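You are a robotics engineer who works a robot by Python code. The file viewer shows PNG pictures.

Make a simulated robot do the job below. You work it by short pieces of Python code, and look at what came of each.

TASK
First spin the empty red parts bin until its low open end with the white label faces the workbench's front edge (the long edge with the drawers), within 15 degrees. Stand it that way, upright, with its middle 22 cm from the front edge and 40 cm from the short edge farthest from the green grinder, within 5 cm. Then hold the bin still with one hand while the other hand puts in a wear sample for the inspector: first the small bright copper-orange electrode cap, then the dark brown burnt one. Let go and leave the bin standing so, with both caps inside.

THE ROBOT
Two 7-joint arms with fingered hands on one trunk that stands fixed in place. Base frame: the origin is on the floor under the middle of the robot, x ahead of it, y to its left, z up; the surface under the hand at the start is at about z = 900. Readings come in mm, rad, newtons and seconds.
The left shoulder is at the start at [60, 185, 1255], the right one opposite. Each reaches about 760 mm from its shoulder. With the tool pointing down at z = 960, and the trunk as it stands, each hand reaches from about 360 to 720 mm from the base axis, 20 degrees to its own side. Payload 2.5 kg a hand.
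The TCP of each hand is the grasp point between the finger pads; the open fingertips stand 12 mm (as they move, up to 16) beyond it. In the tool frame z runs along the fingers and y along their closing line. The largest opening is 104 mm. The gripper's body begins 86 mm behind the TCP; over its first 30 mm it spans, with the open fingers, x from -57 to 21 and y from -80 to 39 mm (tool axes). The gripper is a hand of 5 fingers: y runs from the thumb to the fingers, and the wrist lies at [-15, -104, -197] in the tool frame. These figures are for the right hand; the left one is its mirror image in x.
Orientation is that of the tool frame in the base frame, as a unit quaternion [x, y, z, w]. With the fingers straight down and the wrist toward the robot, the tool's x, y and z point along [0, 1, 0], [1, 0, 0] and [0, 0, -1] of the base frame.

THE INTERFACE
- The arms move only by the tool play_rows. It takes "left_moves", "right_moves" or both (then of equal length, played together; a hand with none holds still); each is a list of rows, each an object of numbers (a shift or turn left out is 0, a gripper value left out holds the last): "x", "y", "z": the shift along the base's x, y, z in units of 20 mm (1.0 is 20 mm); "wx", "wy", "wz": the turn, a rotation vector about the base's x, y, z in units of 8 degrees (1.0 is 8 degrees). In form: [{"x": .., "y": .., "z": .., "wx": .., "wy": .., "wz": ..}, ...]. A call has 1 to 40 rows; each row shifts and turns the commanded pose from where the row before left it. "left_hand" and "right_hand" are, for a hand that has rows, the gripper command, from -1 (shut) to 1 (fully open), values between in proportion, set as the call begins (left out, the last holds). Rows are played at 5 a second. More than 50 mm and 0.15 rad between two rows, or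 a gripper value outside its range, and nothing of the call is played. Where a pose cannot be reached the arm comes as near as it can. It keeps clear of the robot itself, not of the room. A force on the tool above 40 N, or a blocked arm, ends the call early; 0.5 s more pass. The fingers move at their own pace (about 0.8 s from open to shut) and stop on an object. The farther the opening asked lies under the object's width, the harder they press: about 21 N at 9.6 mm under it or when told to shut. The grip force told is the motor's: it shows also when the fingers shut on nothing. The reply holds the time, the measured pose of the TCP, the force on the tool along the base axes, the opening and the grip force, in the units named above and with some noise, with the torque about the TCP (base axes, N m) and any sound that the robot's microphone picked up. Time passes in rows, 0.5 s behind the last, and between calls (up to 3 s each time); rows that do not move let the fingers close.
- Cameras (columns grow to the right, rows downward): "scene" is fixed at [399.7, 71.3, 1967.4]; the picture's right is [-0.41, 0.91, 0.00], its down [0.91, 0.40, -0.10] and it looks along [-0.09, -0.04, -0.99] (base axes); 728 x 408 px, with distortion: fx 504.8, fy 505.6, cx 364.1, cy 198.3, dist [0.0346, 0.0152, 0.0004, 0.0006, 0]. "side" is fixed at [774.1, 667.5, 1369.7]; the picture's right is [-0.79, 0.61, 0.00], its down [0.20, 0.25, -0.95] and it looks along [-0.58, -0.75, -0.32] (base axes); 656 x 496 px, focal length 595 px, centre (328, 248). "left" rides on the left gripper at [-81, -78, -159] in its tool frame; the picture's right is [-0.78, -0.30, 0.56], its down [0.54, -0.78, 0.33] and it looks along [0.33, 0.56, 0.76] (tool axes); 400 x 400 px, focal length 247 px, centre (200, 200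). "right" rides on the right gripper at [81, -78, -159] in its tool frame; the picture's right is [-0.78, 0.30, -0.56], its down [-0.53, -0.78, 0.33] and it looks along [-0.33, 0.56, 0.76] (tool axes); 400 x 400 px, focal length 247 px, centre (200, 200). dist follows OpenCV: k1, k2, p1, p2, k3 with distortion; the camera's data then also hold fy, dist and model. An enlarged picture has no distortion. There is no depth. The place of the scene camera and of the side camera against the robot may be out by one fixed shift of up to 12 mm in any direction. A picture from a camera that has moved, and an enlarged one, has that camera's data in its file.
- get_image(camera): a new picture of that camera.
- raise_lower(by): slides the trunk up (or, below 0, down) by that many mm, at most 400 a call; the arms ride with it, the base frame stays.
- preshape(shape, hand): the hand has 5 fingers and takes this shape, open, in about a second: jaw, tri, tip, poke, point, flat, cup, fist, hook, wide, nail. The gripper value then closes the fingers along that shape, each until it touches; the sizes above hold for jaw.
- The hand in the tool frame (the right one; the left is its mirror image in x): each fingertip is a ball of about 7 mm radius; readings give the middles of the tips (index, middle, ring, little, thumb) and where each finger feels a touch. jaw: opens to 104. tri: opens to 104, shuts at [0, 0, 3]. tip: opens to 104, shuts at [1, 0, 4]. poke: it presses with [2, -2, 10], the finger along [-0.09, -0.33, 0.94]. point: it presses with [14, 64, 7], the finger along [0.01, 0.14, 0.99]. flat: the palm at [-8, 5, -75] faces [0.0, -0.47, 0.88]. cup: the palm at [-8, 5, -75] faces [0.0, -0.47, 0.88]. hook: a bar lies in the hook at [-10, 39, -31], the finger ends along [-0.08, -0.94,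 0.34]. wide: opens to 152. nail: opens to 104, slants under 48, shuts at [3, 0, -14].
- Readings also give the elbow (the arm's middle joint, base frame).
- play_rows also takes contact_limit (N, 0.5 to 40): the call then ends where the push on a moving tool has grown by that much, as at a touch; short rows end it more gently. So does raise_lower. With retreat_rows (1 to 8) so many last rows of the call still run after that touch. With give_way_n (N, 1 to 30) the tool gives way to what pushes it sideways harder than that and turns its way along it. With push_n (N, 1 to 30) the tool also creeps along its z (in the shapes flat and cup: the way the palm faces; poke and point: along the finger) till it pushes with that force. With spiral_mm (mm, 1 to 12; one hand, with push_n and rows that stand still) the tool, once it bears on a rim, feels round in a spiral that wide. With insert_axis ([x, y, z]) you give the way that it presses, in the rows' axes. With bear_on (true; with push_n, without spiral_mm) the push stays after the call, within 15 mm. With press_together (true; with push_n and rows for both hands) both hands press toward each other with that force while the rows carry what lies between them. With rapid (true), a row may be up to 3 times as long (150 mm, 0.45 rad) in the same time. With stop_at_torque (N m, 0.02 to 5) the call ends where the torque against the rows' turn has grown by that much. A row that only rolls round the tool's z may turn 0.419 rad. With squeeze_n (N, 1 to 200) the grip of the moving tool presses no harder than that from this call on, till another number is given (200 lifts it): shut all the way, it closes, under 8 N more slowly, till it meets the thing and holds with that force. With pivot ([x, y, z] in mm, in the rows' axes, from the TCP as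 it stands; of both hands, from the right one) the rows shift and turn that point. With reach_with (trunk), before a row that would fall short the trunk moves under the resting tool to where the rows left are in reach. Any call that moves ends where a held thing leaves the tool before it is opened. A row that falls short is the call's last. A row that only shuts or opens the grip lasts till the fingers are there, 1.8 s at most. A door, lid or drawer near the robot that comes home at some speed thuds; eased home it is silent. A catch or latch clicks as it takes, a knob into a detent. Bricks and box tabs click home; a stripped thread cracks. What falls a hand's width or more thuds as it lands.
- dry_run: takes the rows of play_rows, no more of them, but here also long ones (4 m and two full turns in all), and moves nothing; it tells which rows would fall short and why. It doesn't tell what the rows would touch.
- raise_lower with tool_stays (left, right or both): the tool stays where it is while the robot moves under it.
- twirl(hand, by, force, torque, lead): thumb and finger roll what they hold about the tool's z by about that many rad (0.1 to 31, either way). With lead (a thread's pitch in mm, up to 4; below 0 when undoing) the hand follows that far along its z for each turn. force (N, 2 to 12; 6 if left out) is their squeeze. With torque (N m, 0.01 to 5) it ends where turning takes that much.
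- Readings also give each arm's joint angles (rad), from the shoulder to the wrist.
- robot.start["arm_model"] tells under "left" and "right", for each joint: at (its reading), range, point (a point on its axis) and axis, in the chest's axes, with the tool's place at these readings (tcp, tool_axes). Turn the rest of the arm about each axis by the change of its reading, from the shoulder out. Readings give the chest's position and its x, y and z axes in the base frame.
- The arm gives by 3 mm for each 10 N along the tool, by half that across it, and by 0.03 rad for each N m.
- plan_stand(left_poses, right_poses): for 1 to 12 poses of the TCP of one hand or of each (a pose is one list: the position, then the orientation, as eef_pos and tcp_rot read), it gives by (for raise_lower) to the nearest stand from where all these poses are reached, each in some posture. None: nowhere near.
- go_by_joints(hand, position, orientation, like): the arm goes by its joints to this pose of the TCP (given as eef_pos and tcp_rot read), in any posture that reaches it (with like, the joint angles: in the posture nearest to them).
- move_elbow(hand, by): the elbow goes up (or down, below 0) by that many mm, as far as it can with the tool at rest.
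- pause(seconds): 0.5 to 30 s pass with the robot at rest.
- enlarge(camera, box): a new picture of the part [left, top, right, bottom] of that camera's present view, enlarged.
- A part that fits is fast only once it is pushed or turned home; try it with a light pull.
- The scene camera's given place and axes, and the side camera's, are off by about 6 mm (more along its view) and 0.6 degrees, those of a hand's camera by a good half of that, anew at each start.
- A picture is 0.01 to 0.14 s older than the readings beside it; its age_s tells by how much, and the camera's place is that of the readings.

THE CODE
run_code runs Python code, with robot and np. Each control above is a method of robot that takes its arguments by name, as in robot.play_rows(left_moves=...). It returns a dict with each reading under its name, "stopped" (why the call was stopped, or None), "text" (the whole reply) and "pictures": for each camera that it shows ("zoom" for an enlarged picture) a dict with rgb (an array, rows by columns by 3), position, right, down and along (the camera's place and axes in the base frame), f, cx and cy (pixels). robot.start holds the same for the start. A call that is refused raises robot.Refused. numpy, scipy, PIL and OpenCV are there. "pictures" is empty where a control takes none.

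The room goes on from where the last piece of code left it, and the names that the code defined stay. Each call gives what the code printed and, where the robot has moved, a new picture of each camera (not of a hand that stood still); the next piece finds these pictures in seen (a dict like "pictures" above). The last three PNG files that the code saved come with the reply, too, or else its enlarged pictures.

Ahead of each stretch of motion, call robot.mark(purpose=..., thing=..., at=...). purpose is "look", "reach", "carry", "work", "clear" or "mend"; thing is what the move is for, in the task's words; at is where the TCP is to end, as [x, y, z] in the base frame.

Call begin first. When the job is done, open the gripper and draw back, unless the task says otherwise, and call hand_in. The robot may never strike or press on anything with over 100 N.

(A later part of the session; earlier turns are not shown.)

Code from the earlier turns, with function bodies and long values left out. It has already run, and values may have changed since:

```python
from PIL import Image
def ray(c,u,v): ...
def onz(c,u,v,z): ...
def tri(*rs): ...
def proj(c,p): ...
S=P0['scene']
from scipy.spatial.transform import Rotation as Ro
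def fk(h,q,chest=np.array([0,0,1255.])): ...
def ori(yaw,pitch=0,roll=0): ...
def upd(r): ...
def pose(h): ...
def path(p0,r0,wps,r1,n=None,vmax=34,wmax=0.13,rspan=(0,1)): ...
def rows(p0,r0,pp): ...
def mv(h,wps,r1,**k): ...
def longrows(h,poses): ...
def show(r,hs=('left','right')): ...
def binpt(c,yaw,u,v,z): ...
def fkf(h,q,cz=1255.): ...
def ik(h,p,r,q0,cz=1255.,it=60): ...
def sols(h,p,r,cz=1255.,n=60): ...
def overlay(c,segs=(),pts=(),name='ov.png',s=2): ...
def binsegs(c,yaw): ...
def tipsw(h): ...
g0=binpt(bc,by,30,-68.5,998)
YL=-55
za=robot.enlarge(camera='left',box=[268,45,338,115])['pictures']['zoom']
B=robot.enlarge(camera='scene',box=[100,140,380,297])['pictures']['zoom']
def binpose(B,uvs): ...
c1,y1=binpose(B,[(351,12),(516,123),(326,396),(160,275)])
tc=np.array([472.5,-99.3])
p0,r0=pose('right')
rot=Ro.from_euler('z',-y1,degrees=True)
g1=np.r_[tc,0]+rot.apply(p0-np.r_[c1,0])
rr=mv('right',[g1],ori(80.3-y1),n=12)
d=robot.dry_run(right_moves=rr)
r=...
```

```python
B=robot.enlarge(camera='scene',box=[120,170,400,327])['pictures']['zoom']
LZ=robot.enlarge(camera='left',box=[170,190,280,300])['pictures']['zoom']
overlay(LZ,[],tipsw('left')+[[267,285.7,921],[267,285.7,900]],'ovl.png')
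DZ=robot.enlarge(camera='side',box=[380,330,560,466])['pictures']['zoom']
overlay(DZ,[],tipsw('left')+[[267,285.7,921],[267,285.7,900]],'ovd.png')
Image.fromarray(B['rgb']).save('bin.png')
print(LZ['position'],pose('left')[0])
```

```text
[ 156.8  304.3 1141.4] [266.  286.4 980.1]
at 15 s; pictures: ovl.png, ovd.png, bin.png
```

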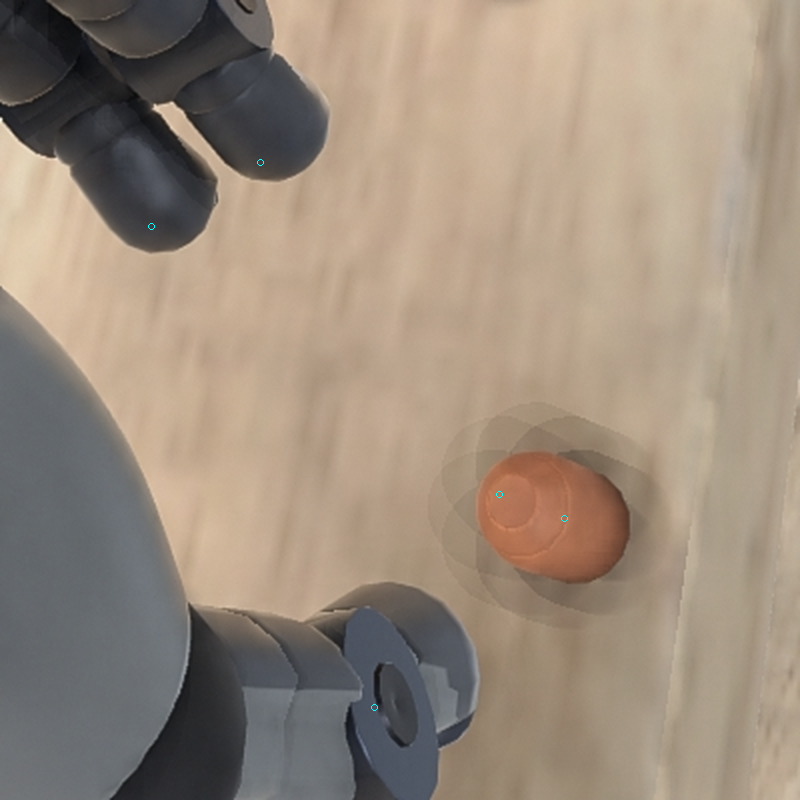

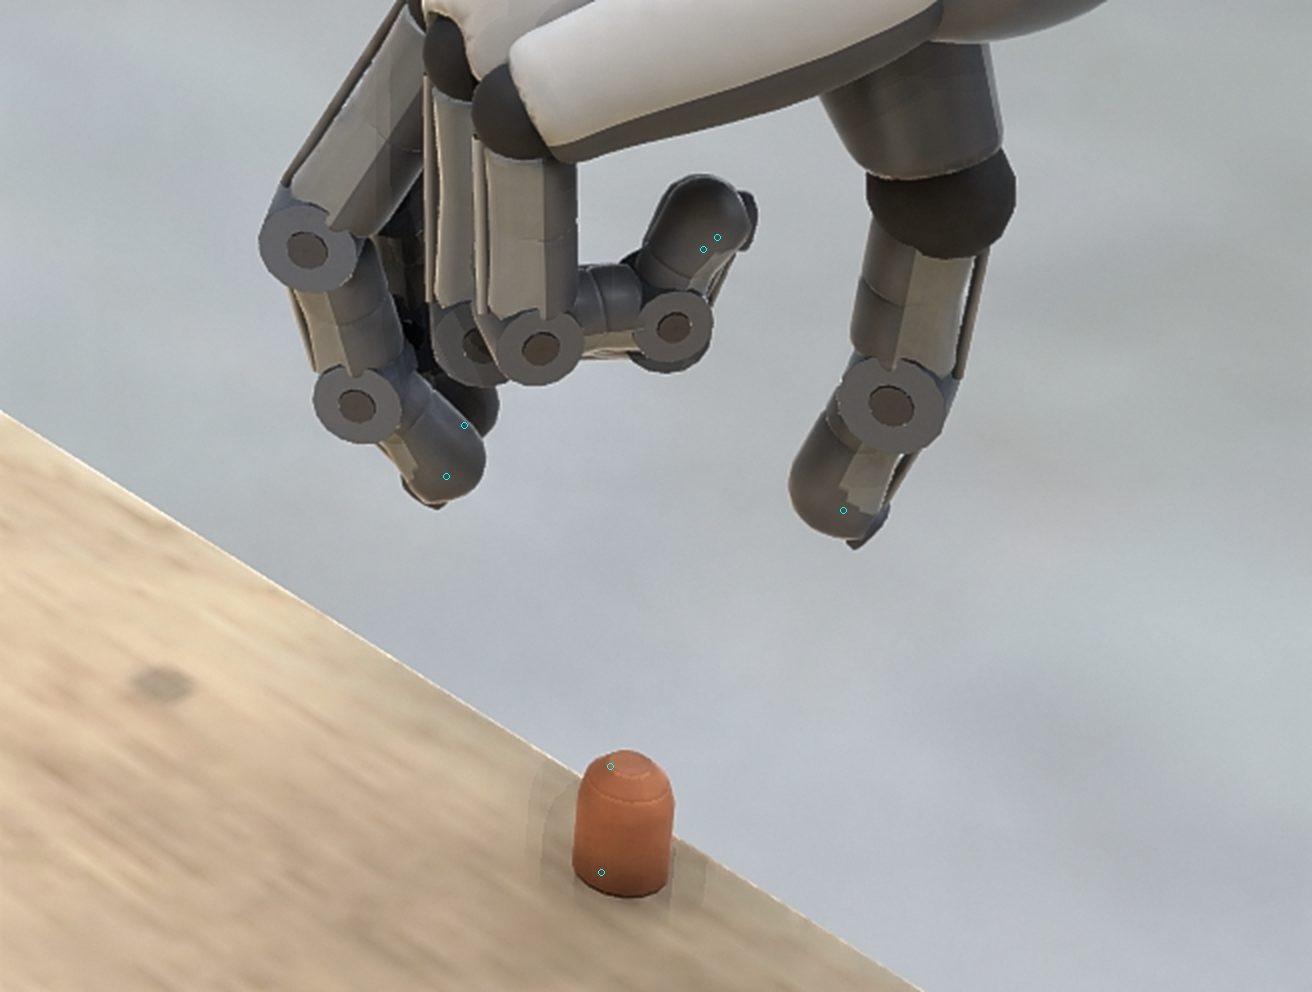

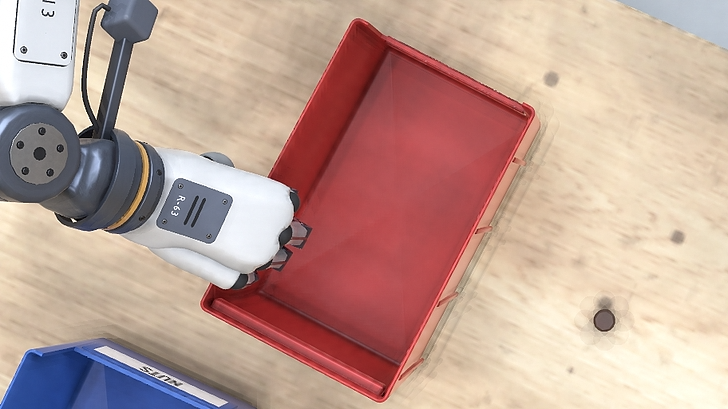

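```python
c2,y2=binpose(B,[(355,16),(536,109),(384,404),(199,308)]); print('bin',c2,y2,'from front',c2[0]-253.5,'from right',c2[1]+499.3)
obs=dict(index=((268,120),(460,402)),middle=((157,192),(445,458)),thumb=((395,665),(838,488)),top=((512,502),(630,766)),bottom=((574,527),(620,866)))
T={}
for k,(a,b) in obs.items():
    T[k],res=tri(ray(LZ,a[0]/2,a[1]/2),ray(DZ,b[0]/2,b[1]/2)); print(k,T[k],res)
tw=tipsw('left'); 
offs=[T['index']-tw[0],T['middle']-tw[1],T['thumb']-tw[4]]; print(np.array(offs)); off=np.mean(offs,0)
print('cap top corrected',T['top']-off,'bottom',T['bottom']-off)
```

```text
bin [477.07 -99.99] -2.925651541453073 from front 223.5731705429887 from right 399.30708735565787
index [274.46 253.58 978.6 ] [0.7, 0.7]
middle [288.59 262.88 978.04] [0.8, 0.8]
thumb [246.06 308.88 978.54] [0.5, 0.5]
top [264.62 286.98 921.2 ] [0.6, 0.6]
bottom [264.64 287.08 901.16] [0.3, 0.3]
[[-2.   -3.74  2.42]
 [-1.87 -3.04  1.95]
 [-2.54 -3.9   1.39]]
cap top corrected [266.75 290.53 919.29] bottom [266.77 290.64 899.24]
at 15 s; pictures: none, as the robot has not moved
```

```python
upd(robot.get_image(camera='left')); print(pose('left')[0])
cop=np.array([266.6,290.4,914.5])
tgt=cop-ori(YL).apply([0.3,1.0,0])
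lr=mv('left',[tgt],ori(YL),n=6)
d=robot.dry_run(left_moves=lr); print(d['text'])
if 'fall short' not in d['text']:
    robot.mark(purpose='reach',thing='copper-orange electrode cap',at=[float(v) for v in tgt])
    r=robot.play_rows(left_moves=lr,left_hand=-0.25); show(r); print(tgt)
    LZ=robot.enlarge(camera='left',box=[160,190,270,300])['pictures']['zoom']
    DZ=robot.enlarge(camera='side',box=[400,385,530,483])['pictures']['zoom']
```

```text
[266.  286.4 980.1]
every row is in reach
left fingertips at the last pose, as now bent (base frame): [[278.0, 262.0, 911.0], [291.0, 271.0, 911.0], [283.0, 311.0, 970.0], [292.0, 319.0, 977.0], [249.0, 317.0, 912.0]]
t 16.8 stopped: None
left [267.9 292.1 914.8] ypr [-54.94   0.15   0.29] F [0.3, -0.3, -0.5] T [-0.02, -0.04, 0.03] w 39.6 gf 0.0 
   q [0.972, 1.794, -1.672, 2.135, 2.014, -0.463, -1.121] elbow [25.4, 452.6, 1273.7] 
   tips [[-8.7, 27.5, 3.9], [9.1, 26.0, 3.3], [25.0, -6.5, -53.7], [36.4, -7.5, -60.2], [-0.7, -26.9, 2.7]]
right [ 503.4 -167.6  997.8] ypr [90.8   0.12 -0.11] F [-0.2, 0.3, 0.1] T [0.03, 0.03, 0.05] w 0.0 gf 21.1 
   q [1.293, 0.719, -1.279, 1.124, -1.192, 1.36, 1.866] elbow [267.4, -350.5, 1198.0] 
   tips [[6.5, 3.6, 4.6], [-12.0, 3.3, 4.4], [-27.9, 1.4, -0.2], [-41.5, 1.4, -13.1], [1.6, -9.1, 2.6]]
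  | right_touch: [[6.6, -1.4, 3.3], [-10.0, -1.5, 3.2], [-26.9, -2.7, -0.2], [-41.7, -5.1, -11.4], [0.1, -3.9, 2.7]]
  | left joints allow a turn about the tool's z of: [3.316, -0.175]
  | trunk travel left (down, up): [-646.0, 294.0]
  | chest position: [-0.2, 0.3, 1252.2]
[265.78 291.05 914.5 ]
at 17 s; pictures: scene, left, side, 045_zoom.png, 046_zoom.png
```

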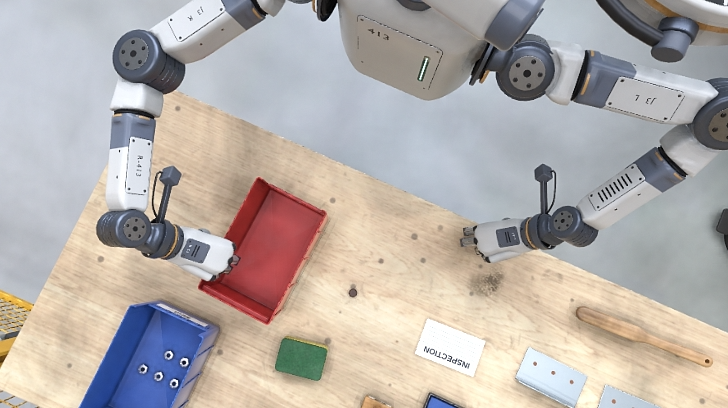

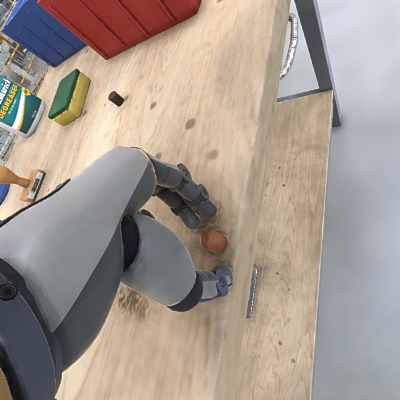

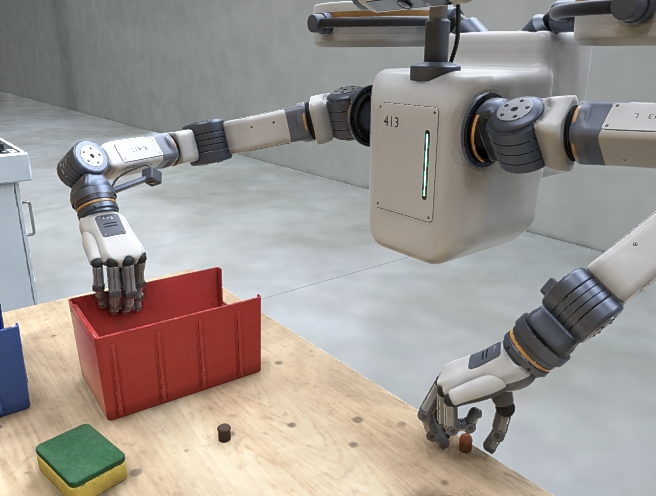

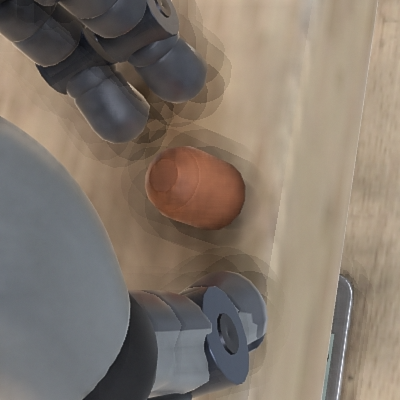

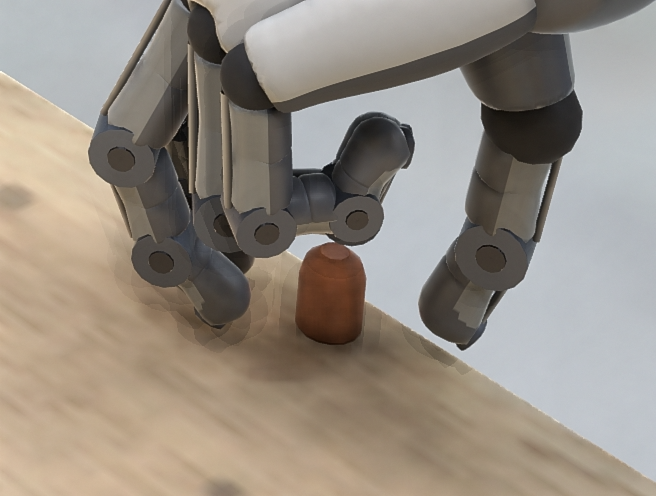

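```python
obs=dict(index=((176,72),(226,248)),middle=((118,112),(220,293)),thumb=((226,313),(454,309)),top=((166,176),(336,252)),bottom=((213,197),(328,324)))
T={}
for k,(a,b) in obs.items():
    T[k],res=tri(ray(LZ,*a),ray(DZ,*b)); print(k,T[k],res)
tw=tipsw('left'); p0,r0=pose('left')
offs=[T['index']-tw[0],T['middle']-tw[1],T['thumb']-tw[4]]; print(np.array(offs)); off=np.mean(offs,0)
print('cap in tool',r0.inv().apply(T['top']-off-p0),r0.inv().apply(T['bottom']-off-p0), T['bottom']-off)
```

```text
index [273.63 261.27 912.01] [0.5, 0.5]
middle [287.79 271.66 911.67] [0.8, 0.8]
thumb [249.55 310.76 912.63] [1.1, 1.1]
top [264.07 286.53 921.3 ] [0.9, 0.9]
bottom [264.81 286.84 900.9 ] [0.6, 0.6]
[[-2.95 -3.34  1.23]
 [-2.5  -4.4   0.2 ]
 [-2.33 -2.97  0.46]]
cap in tool [-2.13  0.91 -5.89] [-1.45  1.14 14.52] [267.41 290.41 900.27]
at 17 s; pictures: none, as the robot has not moved
```

```python
robot.mark(purpose='reach',thing='copper-orange electrode cap',at=[266.5,291.0,914.0])
r=robot.play_rows(left_moves=[dict(x=-1.4/20,y=-1.0/20,z=-0.8/20)]+[{}]*6,left_hand=-1,squeeze_n=8); show(r,('left',))
LZ=robot.enlarge(camera='left',box=[160,190,270,300])['pictures']['zoom']
DZ=robot.enlarge(camera='side',box=[400,385,530,483])['pictures']['zoom']
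```

```text
t 18.7 stopped: None
left [264.4 291.2 914.9] ypr [-54.94   0.15   0.29] F [-0.1, -0.9, 2.0] T [-0.01, -0.01, -0.01] w 7.2 gf 5.6 
   q [0.969, 1.796, -1.676, 2.14, 2.009, -0.454, -1.121] elbow [25.8, 453.8, 1273.9] 
   tips [[-8.7, 8.8, 3.8], [9.0, 7.0, 4.1], [24.9, -6.5, -56.6], [35.7, -8.1, -63.0], [-0.2, -14.9, 2.3]]
  | left_mean force: [-0.11, -0.14, 0.15]
  | left_touch: [[-4.5, 5.3, 4.1], [4.7, 2.8, 5.1], -, -, [0.8, -8.9, 3.4]]
  | right_mean force: [-0.01, -0.62, 0.07]
  | right_touch: [[7.2, -0.9, 4.3], [-10.7, -2.4, 4.3], [-26.7, -2.5, -0.2], [-42.7, -5.1, -12.8], [0.0, -4.0, 2.6]]
  | left joints allow a turn about the tool's z of: [3.316, -0.175]
  | trunk travel left (down, up): [-646.0, 294.0]
  | chest position: [-0.2, 0.3, 1252.2]
at 19 s; pictures: scene, left, side, 049_zoom.png, 050_zoom.png
```

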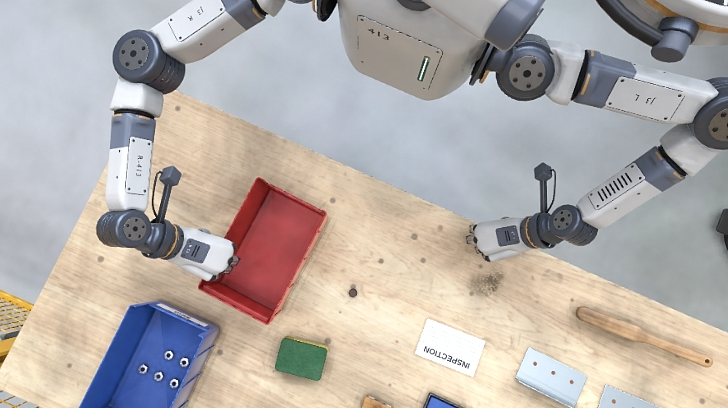

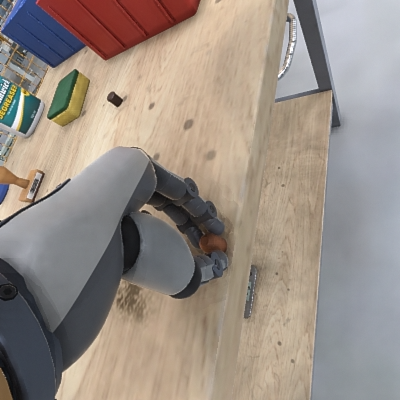

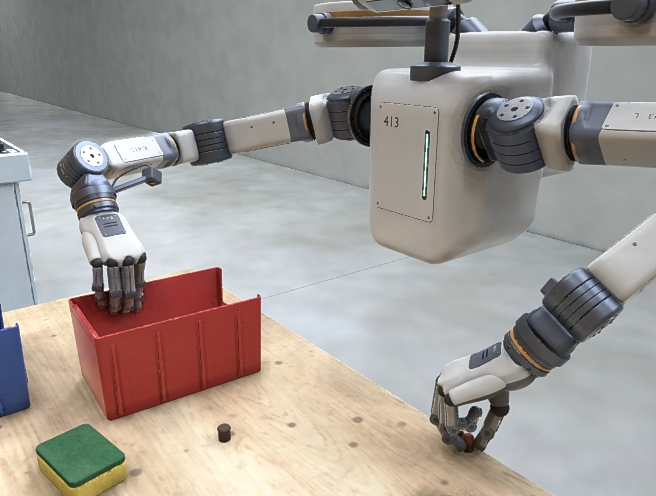

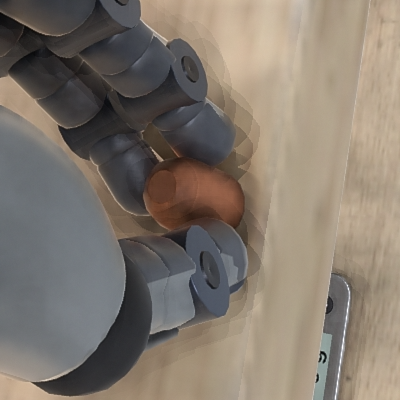

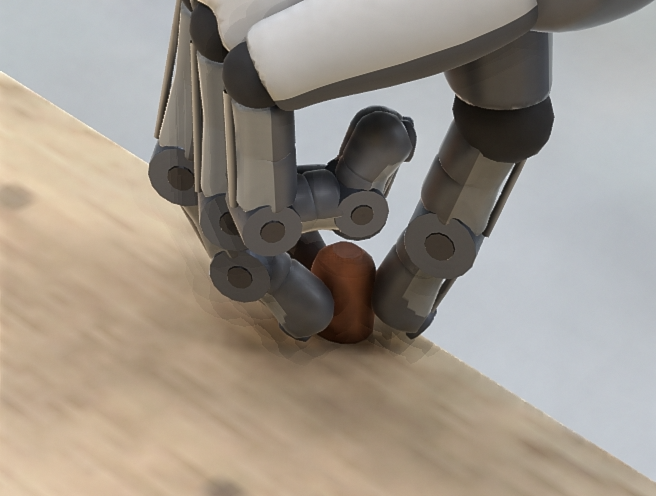

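```python
HZ1=za
HZ2=robot.enlarge(camera='left',box=[250,5,330,85])['pictures']['zoom']
Image.fromarray(HZ2['rgb']).resize((900,900),Image.LANCZOS).save('handle2.png')
HZ3=robot.enlarge(camera='left',box=[215,250,295,330])['pictures']['zoom']
Image.fromarray(HZ3['rgb']).resize((800,800),Image.LANCZOS).save('dev.png')
print(HZ1['position'],HZ2['position'])
```

```text
[ 156.5  304.3 1141. ] [ 154.8  306.9 1074.1]
at 19 s; pictures: handle2.png, dev.png
```

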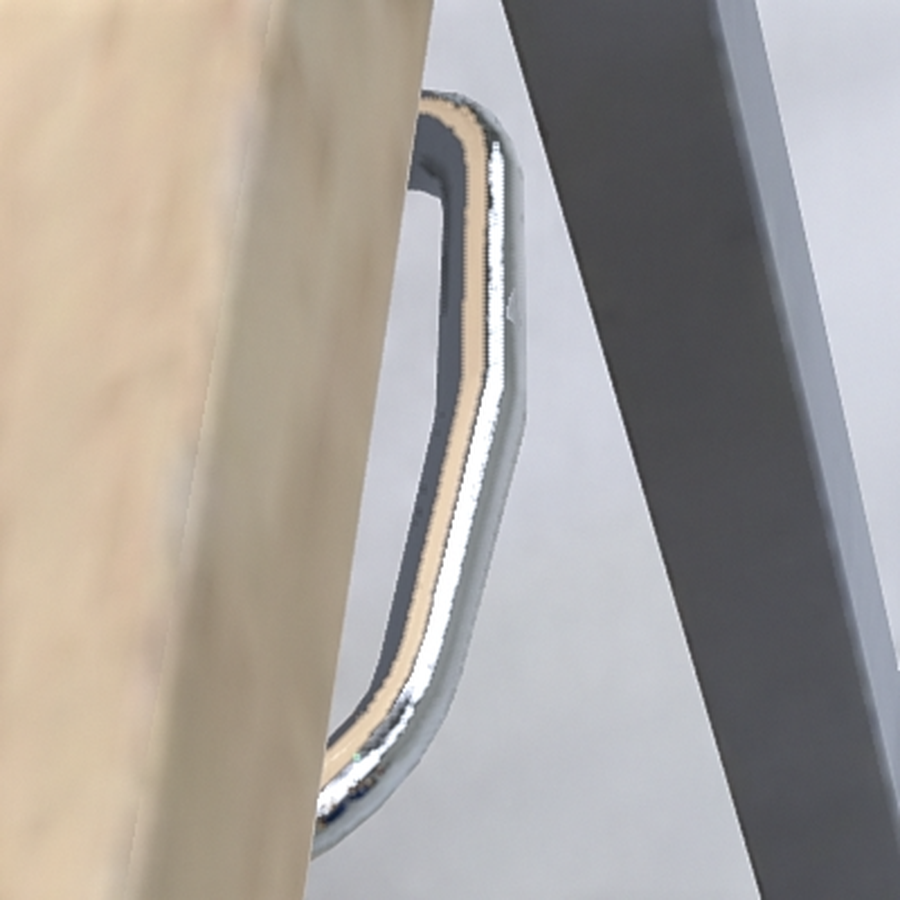

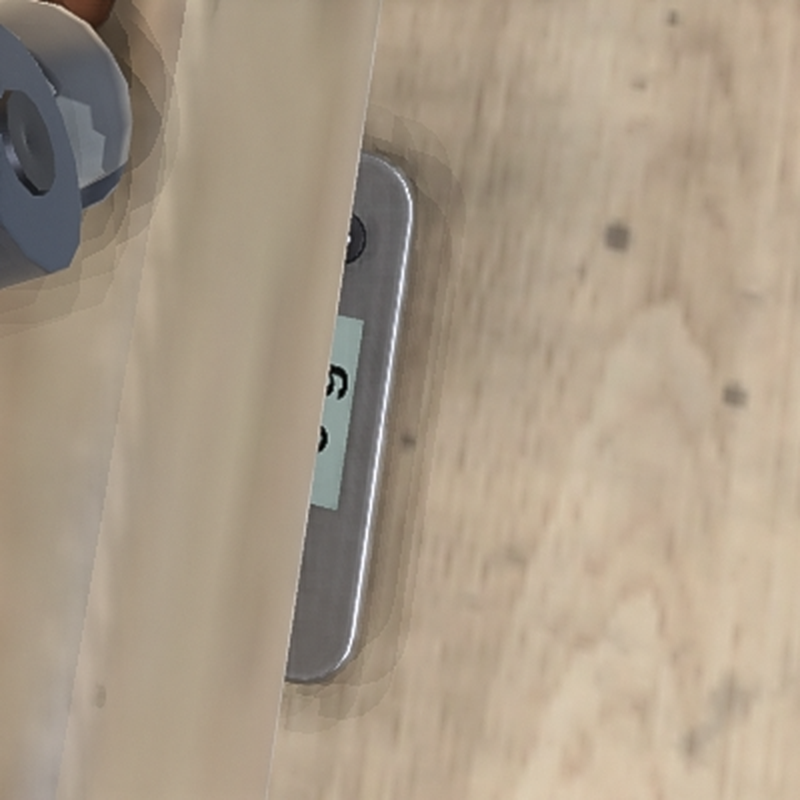

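```python
print('pull',tri(ray(HZ1,508*4/9,437*4/9),ray(HZ2,526*4/9,420*4/9)))
p0,r0=pose('left')
def ontoolx(c,u,v,x):
    o,d=ray(c,u,v); o=r0.inv().apply(o-p0-np.array([-2.5,-3.5,1])); d=r0.inv().apply(d); return o+d*(x-o[0])/d[0]
for n,(u,v,x) in dict(thumbIP=(437,243,8),thumbMCP=(503,120,0),midPIP=(180,178,16),midDIP=(236,277,16),littlePIP=(272,232,43)).items(): print(n,ontoolx(DZ,u,v,x))
RZ=robot.enlarge(camera='right',box=[0,0,170,170])['pictures']['zoom']
Image.fromarray(RZ['rgb']).resize((800,800),Image.LANCZOS).save('rz.png')
SZ=robot.enlarge(camera='scene',box=[180,165,360,266])['pictures']['zoom']
Image.fromarray(SZ['rgb']).resize((1456,818),Image.LANCZOS).save('sz.png')
DZ2=robot.enlarge(camera='side',box=[50,150,290,430])['pictures']['zoom']
Image.fromarray(DZ2['rgb']).resize((1312,992),Image.LANCZOS).save('dz.png')
```

```text
pull (array([259.82, -40.76, 789.01]), [0.0, 0.0])
thumbIP [  8.   -21.64 -17.07]
thumbMCP [  0.   -33.75 -47.99]
midPIP [ 16.    38.28 -28.22]
midDIP [16.   23.58 -3.52]
littlePIP [ 43.    14.55 -36.49]
at 19 s; pictures: rz.png, sz.png, dz.png
```

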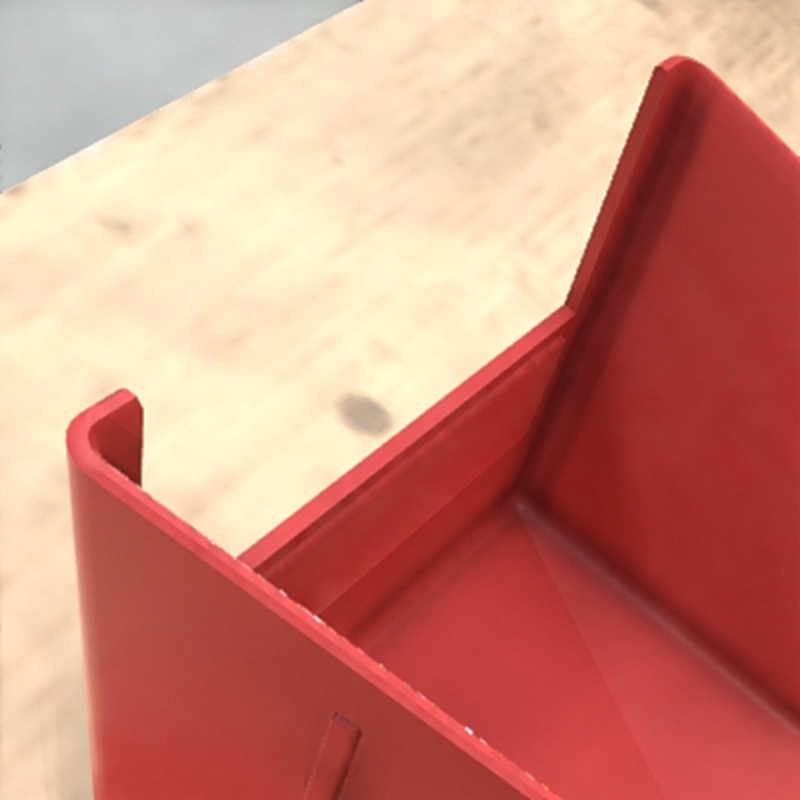

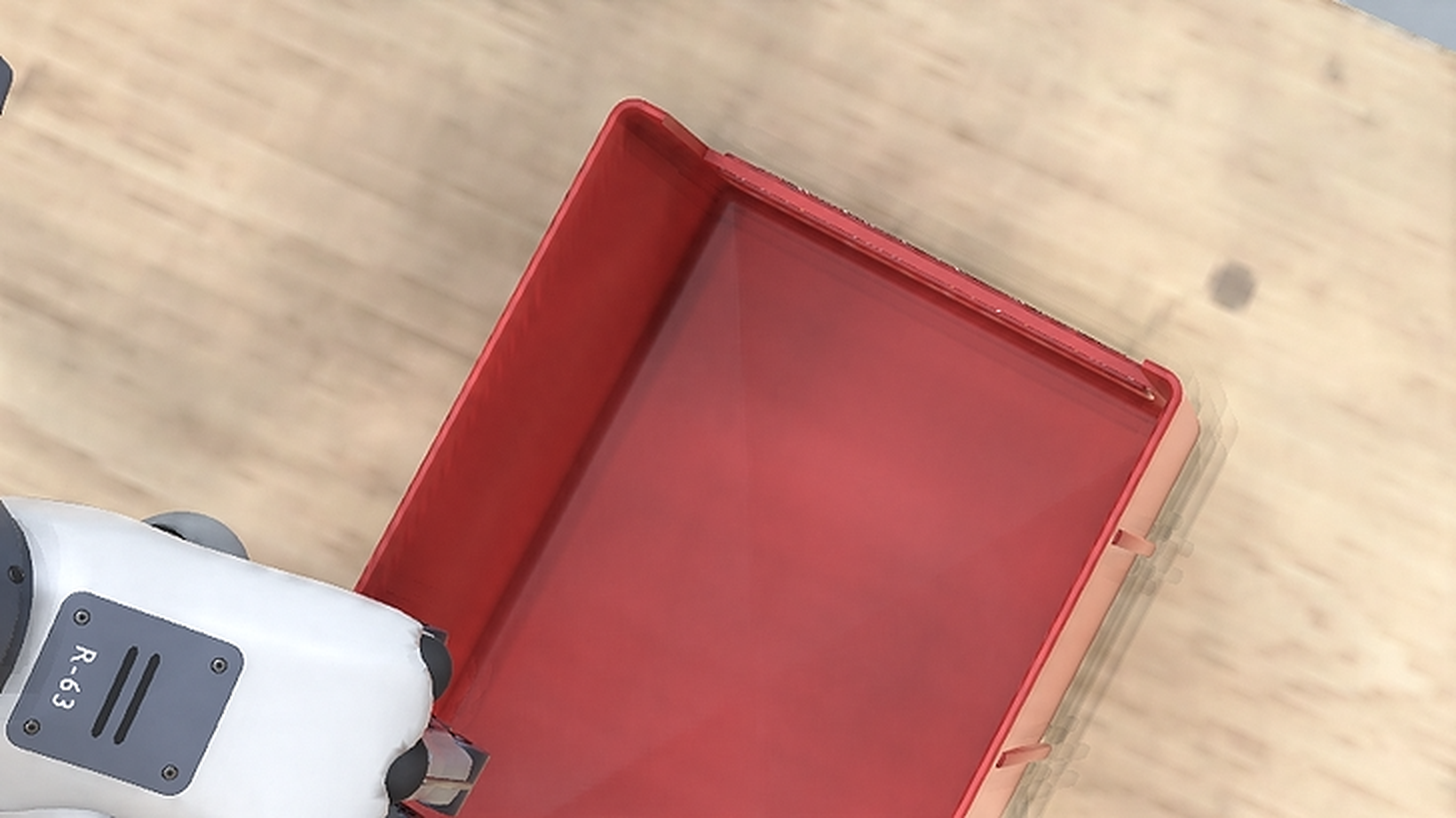

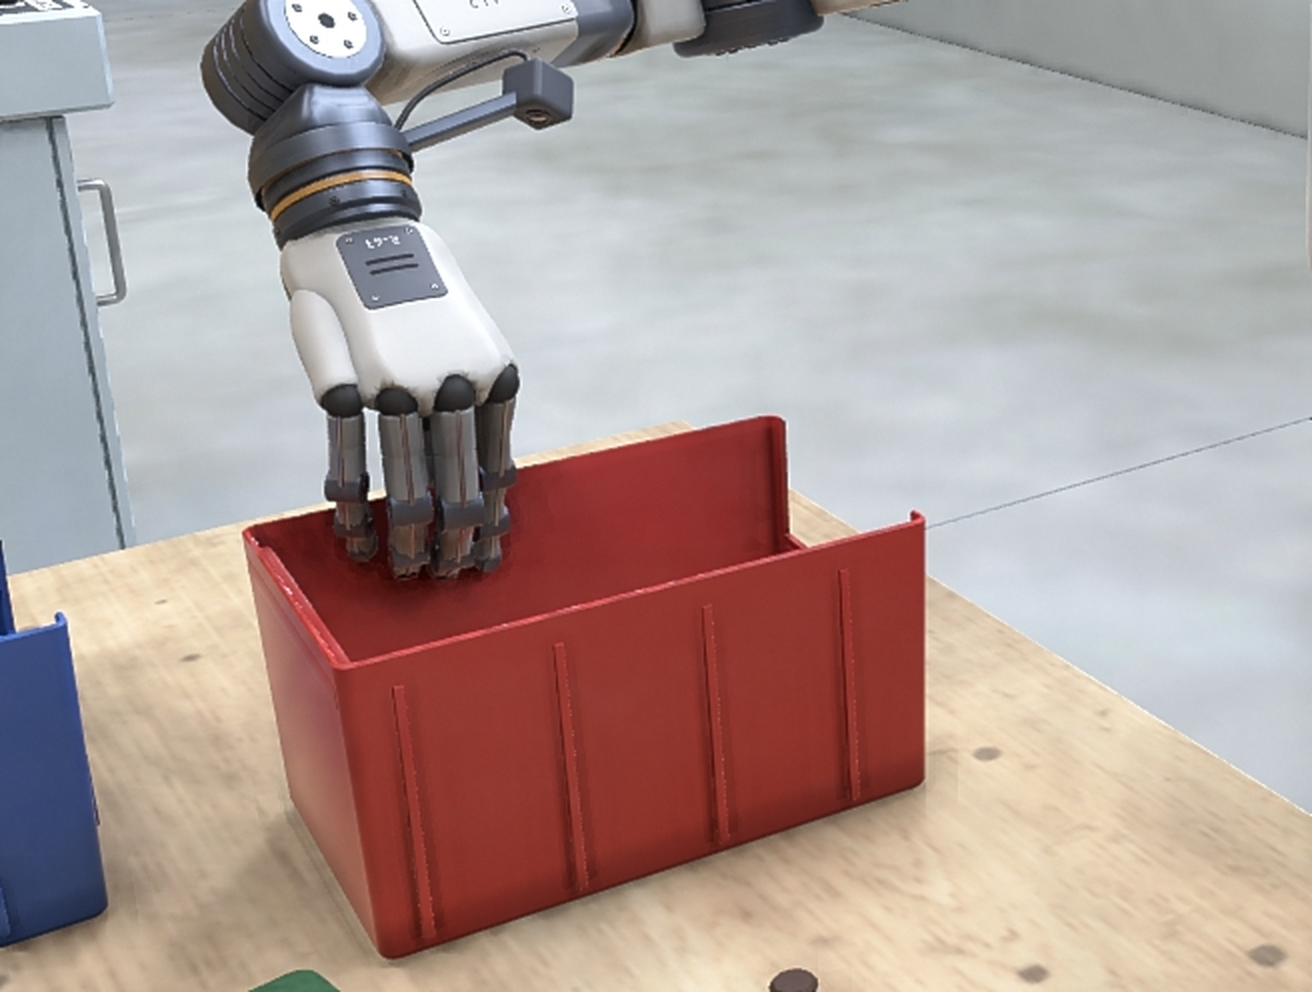

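```python
print('low wall right end',tri(ray(SZ,708/2,152/2),ray(DZ2,792/2,537/2)))
print('low wall left end',tri(ray(SZ,1146/2,372/2),ray(RZ,570/2,306/2)))
print('left flange top',tri(ray(SZ,1147/2,364/2),ray(RZ,661/2,66/2),ray(DZ2,914/2,513/2)))
print('right flange top',tri(ray(SZ,666/2,116/2),ray(RZ,130/2,394/2),ray(DZ2,783/2,419/2)))
print('floor corner left',onz(RZ,517/2,497/2,903))
print('index PIP',tri(ray(SZ,440/2,638/2),ray(DZ2,500/2,478/2)))
print('middle PIP',tri(ray(SZ,474/2,778/2),ray(DZ2,462/2,515/2)))
print('index MCP',tri(ray(SZ,432/2,665/2),ray(DZ2,503/2,380/2)))
print('middle MCP',tri(ray(SZ,405/2,770/2),ray(DZ2,455/2,392/2)))
print('far-left corner',tri(ray(B,384,404),ray(DZ2,343/2,670/2)),'near-left',tri(ray(B,536,109),ray(DZ2,924/2,517/2)))
```

```text
low wall right end (array([ 356.98, -154.8 ,  968.88]), [3.1, 3.1])
low wall left end (array([367.64, -34.53, 973.5 ]), [2.3, 2.3])
left flange top (array([ 364.96,  -28.84, 1024.8 ]), [1.3, 2.3, 2.9])
right flange top (array([ 358.23, -154.2 , 1027.04]), [1.3, 3.1, 3.3])
floor corner left [373.04 -22.72 903.  ]
index PIP (array([ 488.56, -150.48, 1033.12]), [0.8, 0.8])
middle PIP (array([ 513.61, -130.23, 1029.82]), [0.1, 0.1])
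index MCP (array([ 488.79, -137.74, 1080.58]), [0.6, 0.6])
middle MCP (array([ 510.86, -132.93, 1081.73]), [1.0, 1.0])
far-left corner (array([ 594.93,  -31.52, 1026.16]), [1.7, 1.7]) near-left (array([ 363.96,  -19.71, 1026.83]), [1.3, 1.3])
at 19 s; pictures: none, as the robot has not moved
```

```python
A1=np.array([431,-128,919.]); YD=-4
lr=mv('left',[[272,287,952],[350,235,1020],[425,90,1066],[431,-40,1072],[431,-116,1062],[A1[0],A1[1],1030]],ori(YD),vmax=36,rspan=(0.08,0.8))
print(len(lr))
d=robot.dry_run(left_moves=lr); print(d['text'])
d2=robot.dry_run(left_moves=lr+[dict(z=(A1[2]-1030)/20)]); print(d2['text'])
if 'fall short' not in d['text']+d2['text']:
    robot.mark(purpose='carry',thing='copper-orange electrode cap',at=[float(v) for v in A1])
    r=robot.play_rows(left_moves=lr); show(r)
```

```text
22
every row is in reach
left fingertips at the last pose, as now bent (base frame): [[441.0, -138.0, 1025.0], [440.0, -120.0, 1025.0], [427.0, -103.0, 1085.0], [427.0, -92.0, 1092.0], [417.0, -128.0, 1026.0]]
every row is in reach
left fingertips at the last pose, as now bent (base frame): [[441.0, -138.0, 914.0], [440.0, -120.0, 914.0], [427.0, -103.0, 974.0], [427.0, -92.0, 981.0], [417.0, -128.0, 915.0]]
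t 23.4 stopped: None
left [ 433.  -127.8 1027.2] ypr [-3.97 -0.16  0.01] F [0.2, -0.7, 0.0] T [0.04, 0.01, 0.02] w 5.1 gf 5.4 
   q [1.417, -0.038, -1.527, 1.602, 0.77, -1.609, 1.531] elbow [325.2, 153.4, 1211.6] 
   tips [[-10.1, 9.0, 4.2], [9.0, 7.0, 4.1], [24.5, -4.9, -65.4], [38.1, -5.3, -71.3], [0.5, -14.3, 3.7]]
right [ 501.7 -167.1  997.1] ypr [90.8   0.12 -0.11] F [0.2, 0.3, -0.4] T [0.07, 0.05, 0.05] w 0.0 gf 20.6 
   q [1.29, 0.717, -1.279, 1.126, -1.194, 1.354, 1.866] elbow [267.7, -347.6, 1200.3] 
   tips [[6.5, 3.6, 4.6], [-12.0, 3.3, 4.4], [-27.4, 1.8, -0.5], [-42.1, -0.3, -12.9], [1.6, -9.1, 2.6]]
  | left_touch: [[-5.6, 4.6, 4.9], [5.0, 3.2, 4.9], -, -, [0.2, -7.8, 3.8]]
  | right_touch: [[7.1, -0.9, 4.2], [-9.8, -1.8, 4.0], [-27.4, -3.4, 0.4], [-42.0, -5.0, -13.2], [0.3, -4.3, 2.6]]
  | left joints allow a turn about the tool's z of: [2.269, -0.873]
  | trunk travel left (down, up): [-646.0, 294.0]
  | chest position: [0.0, -0.6, 1254.7]
at 23 s; pictures: scene, left, side
```

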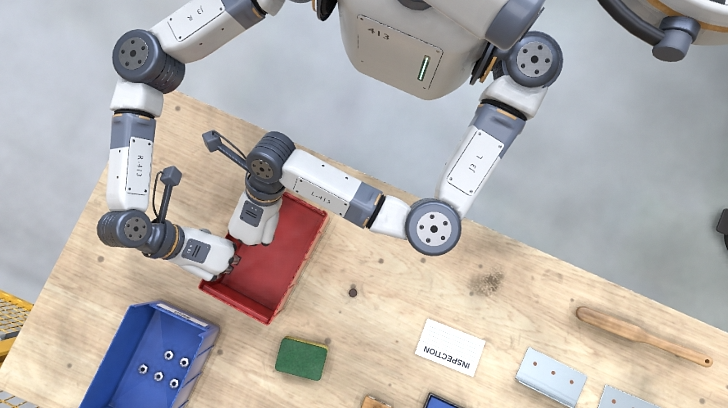

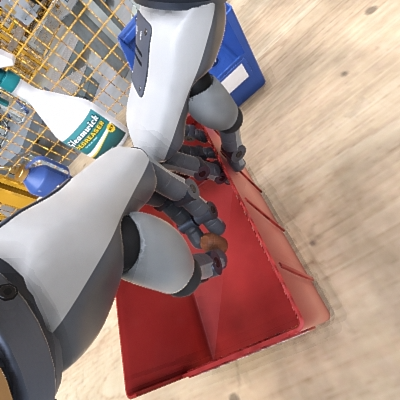

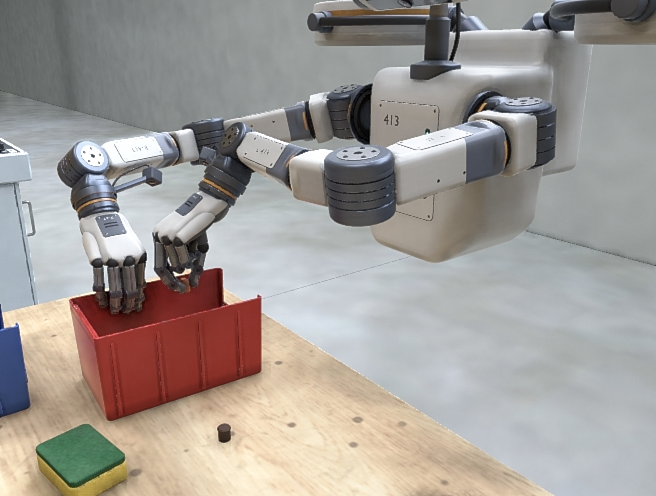

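```python
SZ=robot.enlarge(camera='scene',box=[150,150,380,300])['pictures']['zoom']
DZ2=robot.enlarge(camera='side',box=[60,150,290,350])['pictures']['zoom']
RZ=robot.get_image(camera='right')['pictures']['right']
Image.fromarray(SZ['rgb']).resize((1456,818),Image.LANCZOS).save('sz.png')
Image.fromarray(DZ2['rgb']).resize((1312,992),Image.LANCZOS).save('dz.png')
Image.fromarray(RZ['rgb']).resize((800,800),Image.LANCZOS).save('rz.png')
```

```text
at 23 s; pictures: sz.png, dz.png, rz.png
```

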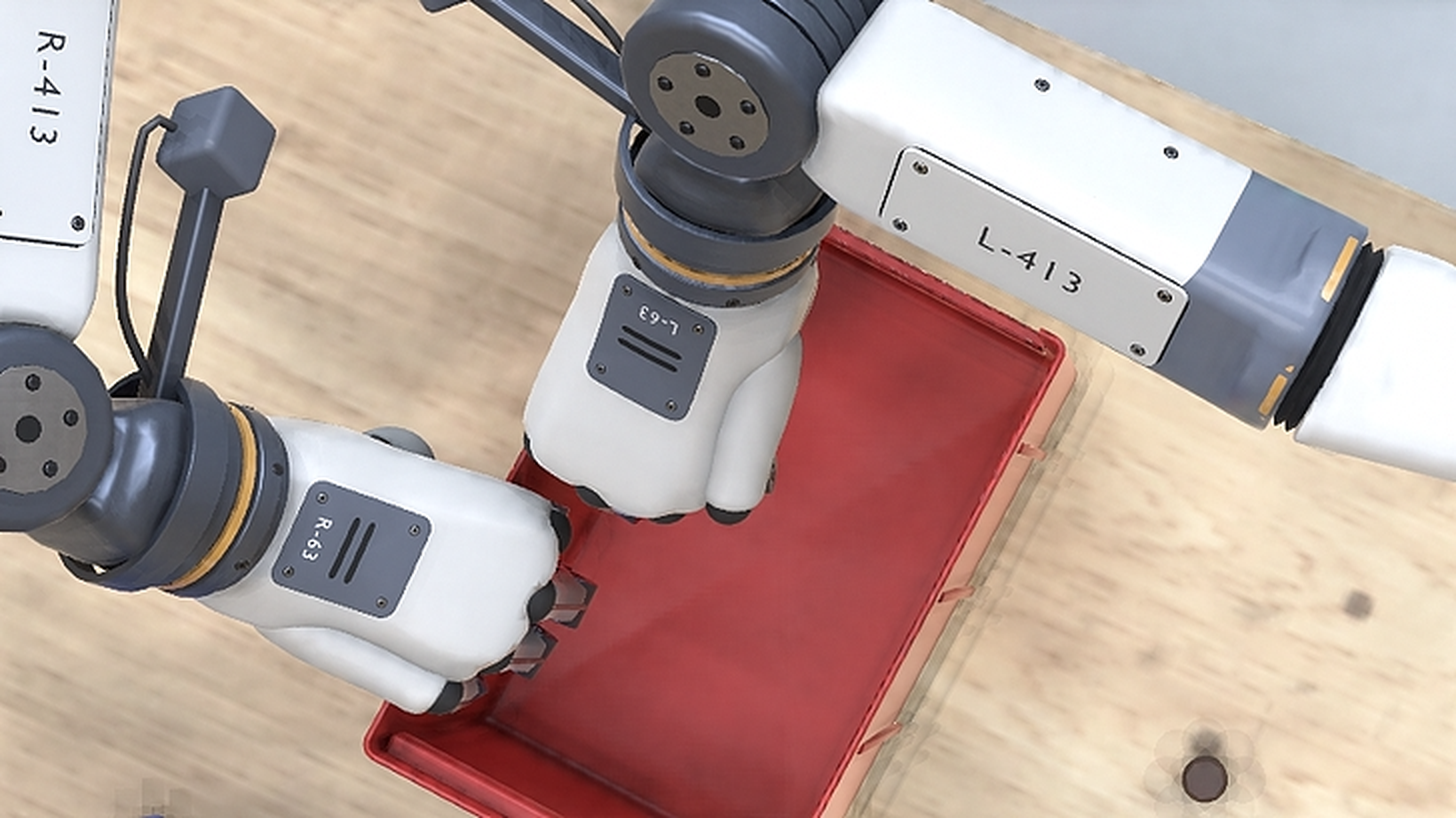

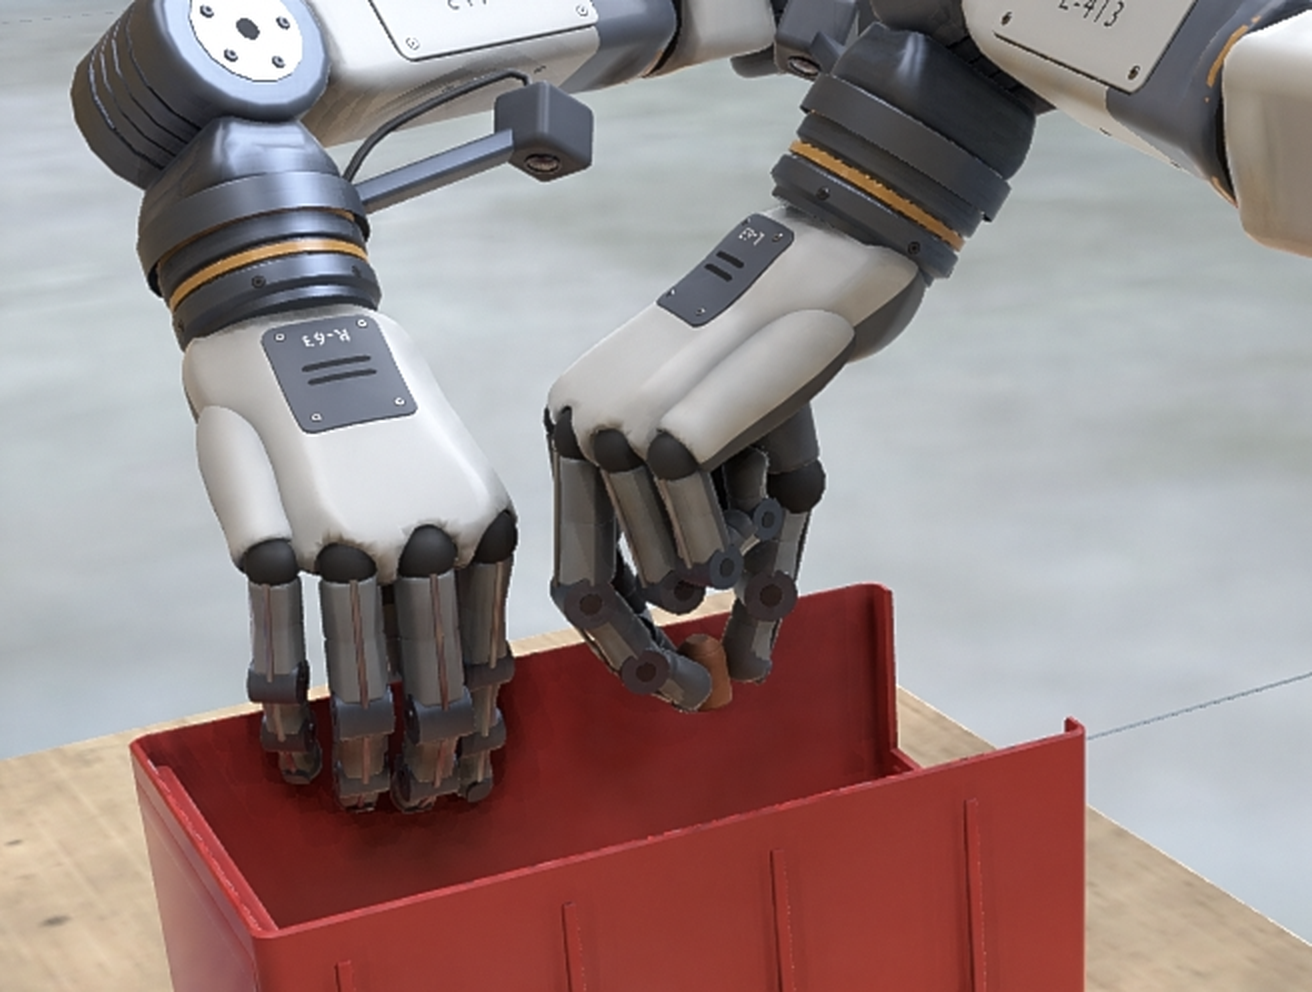

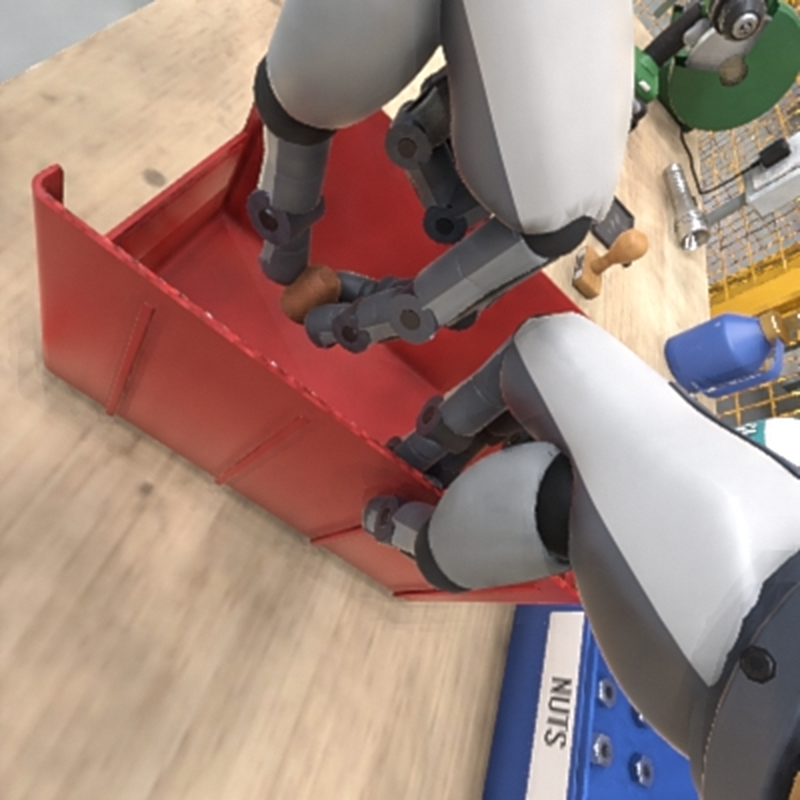

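```python
A1=np.array([430.5,-125,918.])
robot.mark(purpose='carry',thing='copper-orange electrode cap',at=[float(v) for v in A1])
r=robot.play_rows(left_moves=mv('left',[[A1[0],A1[1],1005],[A1[0],A1[1],942]],ori(YD),n=6)); show(r,('left',))
if r['stopped'] is None:
    dz=915.5-pose('left')[0][2]
    r=robot.play_rows(left_moves=[dict(z=dz/20/7)]*7,contact_limit=2.5); show(r)
```

```text
t 25.0 stopped: None
left [ 429.8 -126.1  943.4] ypr [-3.97 -0.16  0.01] F [-0.8, 0.9, 0.4] T [0.03, 0.01, 0.0] w 5.1 gf 5.8 
   q [1.253, -0.031, -1.642, 1.546, 0.606, -1.492, 1.578] elbow [313.8, 159.5, 1163.3] 
   tips [[-10.1, 9.0, 4.2], [9.0, 7.0, 4.1], [24.5, -4.9, -65.4], [38.1, -5.3, -71.3], [0.5, -14.3, 3.7]]
  | left_touch: [[-5.3, 5.0, 4.9], [5.4, 3.0, 5.7], -, -, [0.2, -8.2, 4.6]]
  | right_touch: [[6.1, -1.1, 4.5], [-9.8, -2.5, 4.1], [-27.4, -3.0, 0.1], [-42.2, -4.6, -12.9], [-0.3, -3.8, 2.8]]
  | left joints allow a turn about the tool's z of: [2.269, -0.698]
  | trunk travel left (down, up): [-646.0, 294.0]
  | chest position: [-0.3, -0.9, 1249.6]
t 27.1 stopped: stopped in row 7 (left hand): the force on the tool changed by as much as was asked; the commanded pose now lies on the row's line, as far along as the tool got
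left [ 429.4 -124.3  919.6] ypr [-3.97 -0.16  0.01] F [0.0, -0.1, 1.0] T [-0.02, -0.01, 0.01] w 5.9 gf 6.9 
   q [1.15, -0.035, -1.625, 1.501, 0.503, -1.47, 1.545] elbow [307.2, 156.2, 1142.1] 
   tips [[-9.9, 9.5, 4.2], [9.6, 6.4, 4.4], [24.5, -4.9, -65.4], [38.1, -5.3, -71.3], [-1.6, -13.8, 2.8]]
right [ 503.3 -166.6  997.2] ypr [90.8   0.   -0.11] F [0.6, 0.4, -0.4] T [0.05, 0.01, 0.02] w 0.0 gf 20.8 
   q [1.292, 0.719, -1.279, 1.127, -1.192, 1.358, 1.868] elbow [269.7, -348.1, 1197.3] 
   tips [[6.5, 3.6, 4.6], [-12.0, 3.3, 4.4], [-27.4, 1.8, -0.5], [-42.1, -0.3, -12.9], [1.6, -9.1, 2.6]]
  | left_touch: [[-6.4, 5.2, 4.2], [5.6, 3.4, 4.8], -, -, [-0.2, -7.8, 3.0]]
  | right_touch: [[6.9, -1.5, 3.5], [-10.4, -2.2, 3.3], [-27.5, -2.7, 0.4], [-41.9, -5.1, -12.9], [-0.4, -4.6, 3.3]]
  | left joints allow a turn about the tool's z of: [2.094, -0.698]
  | trunk travel left (down, up): [-647.0, 293.0]
  | chest position: [-0.3, 0.1, 1252.8]
  | stopped in row 7 (left hand): the force on the tool changed by as much as was asked; the commanded pose now lies on the row's line, as far along as the tool got
at 27 s; pictures: scene, left, side
```

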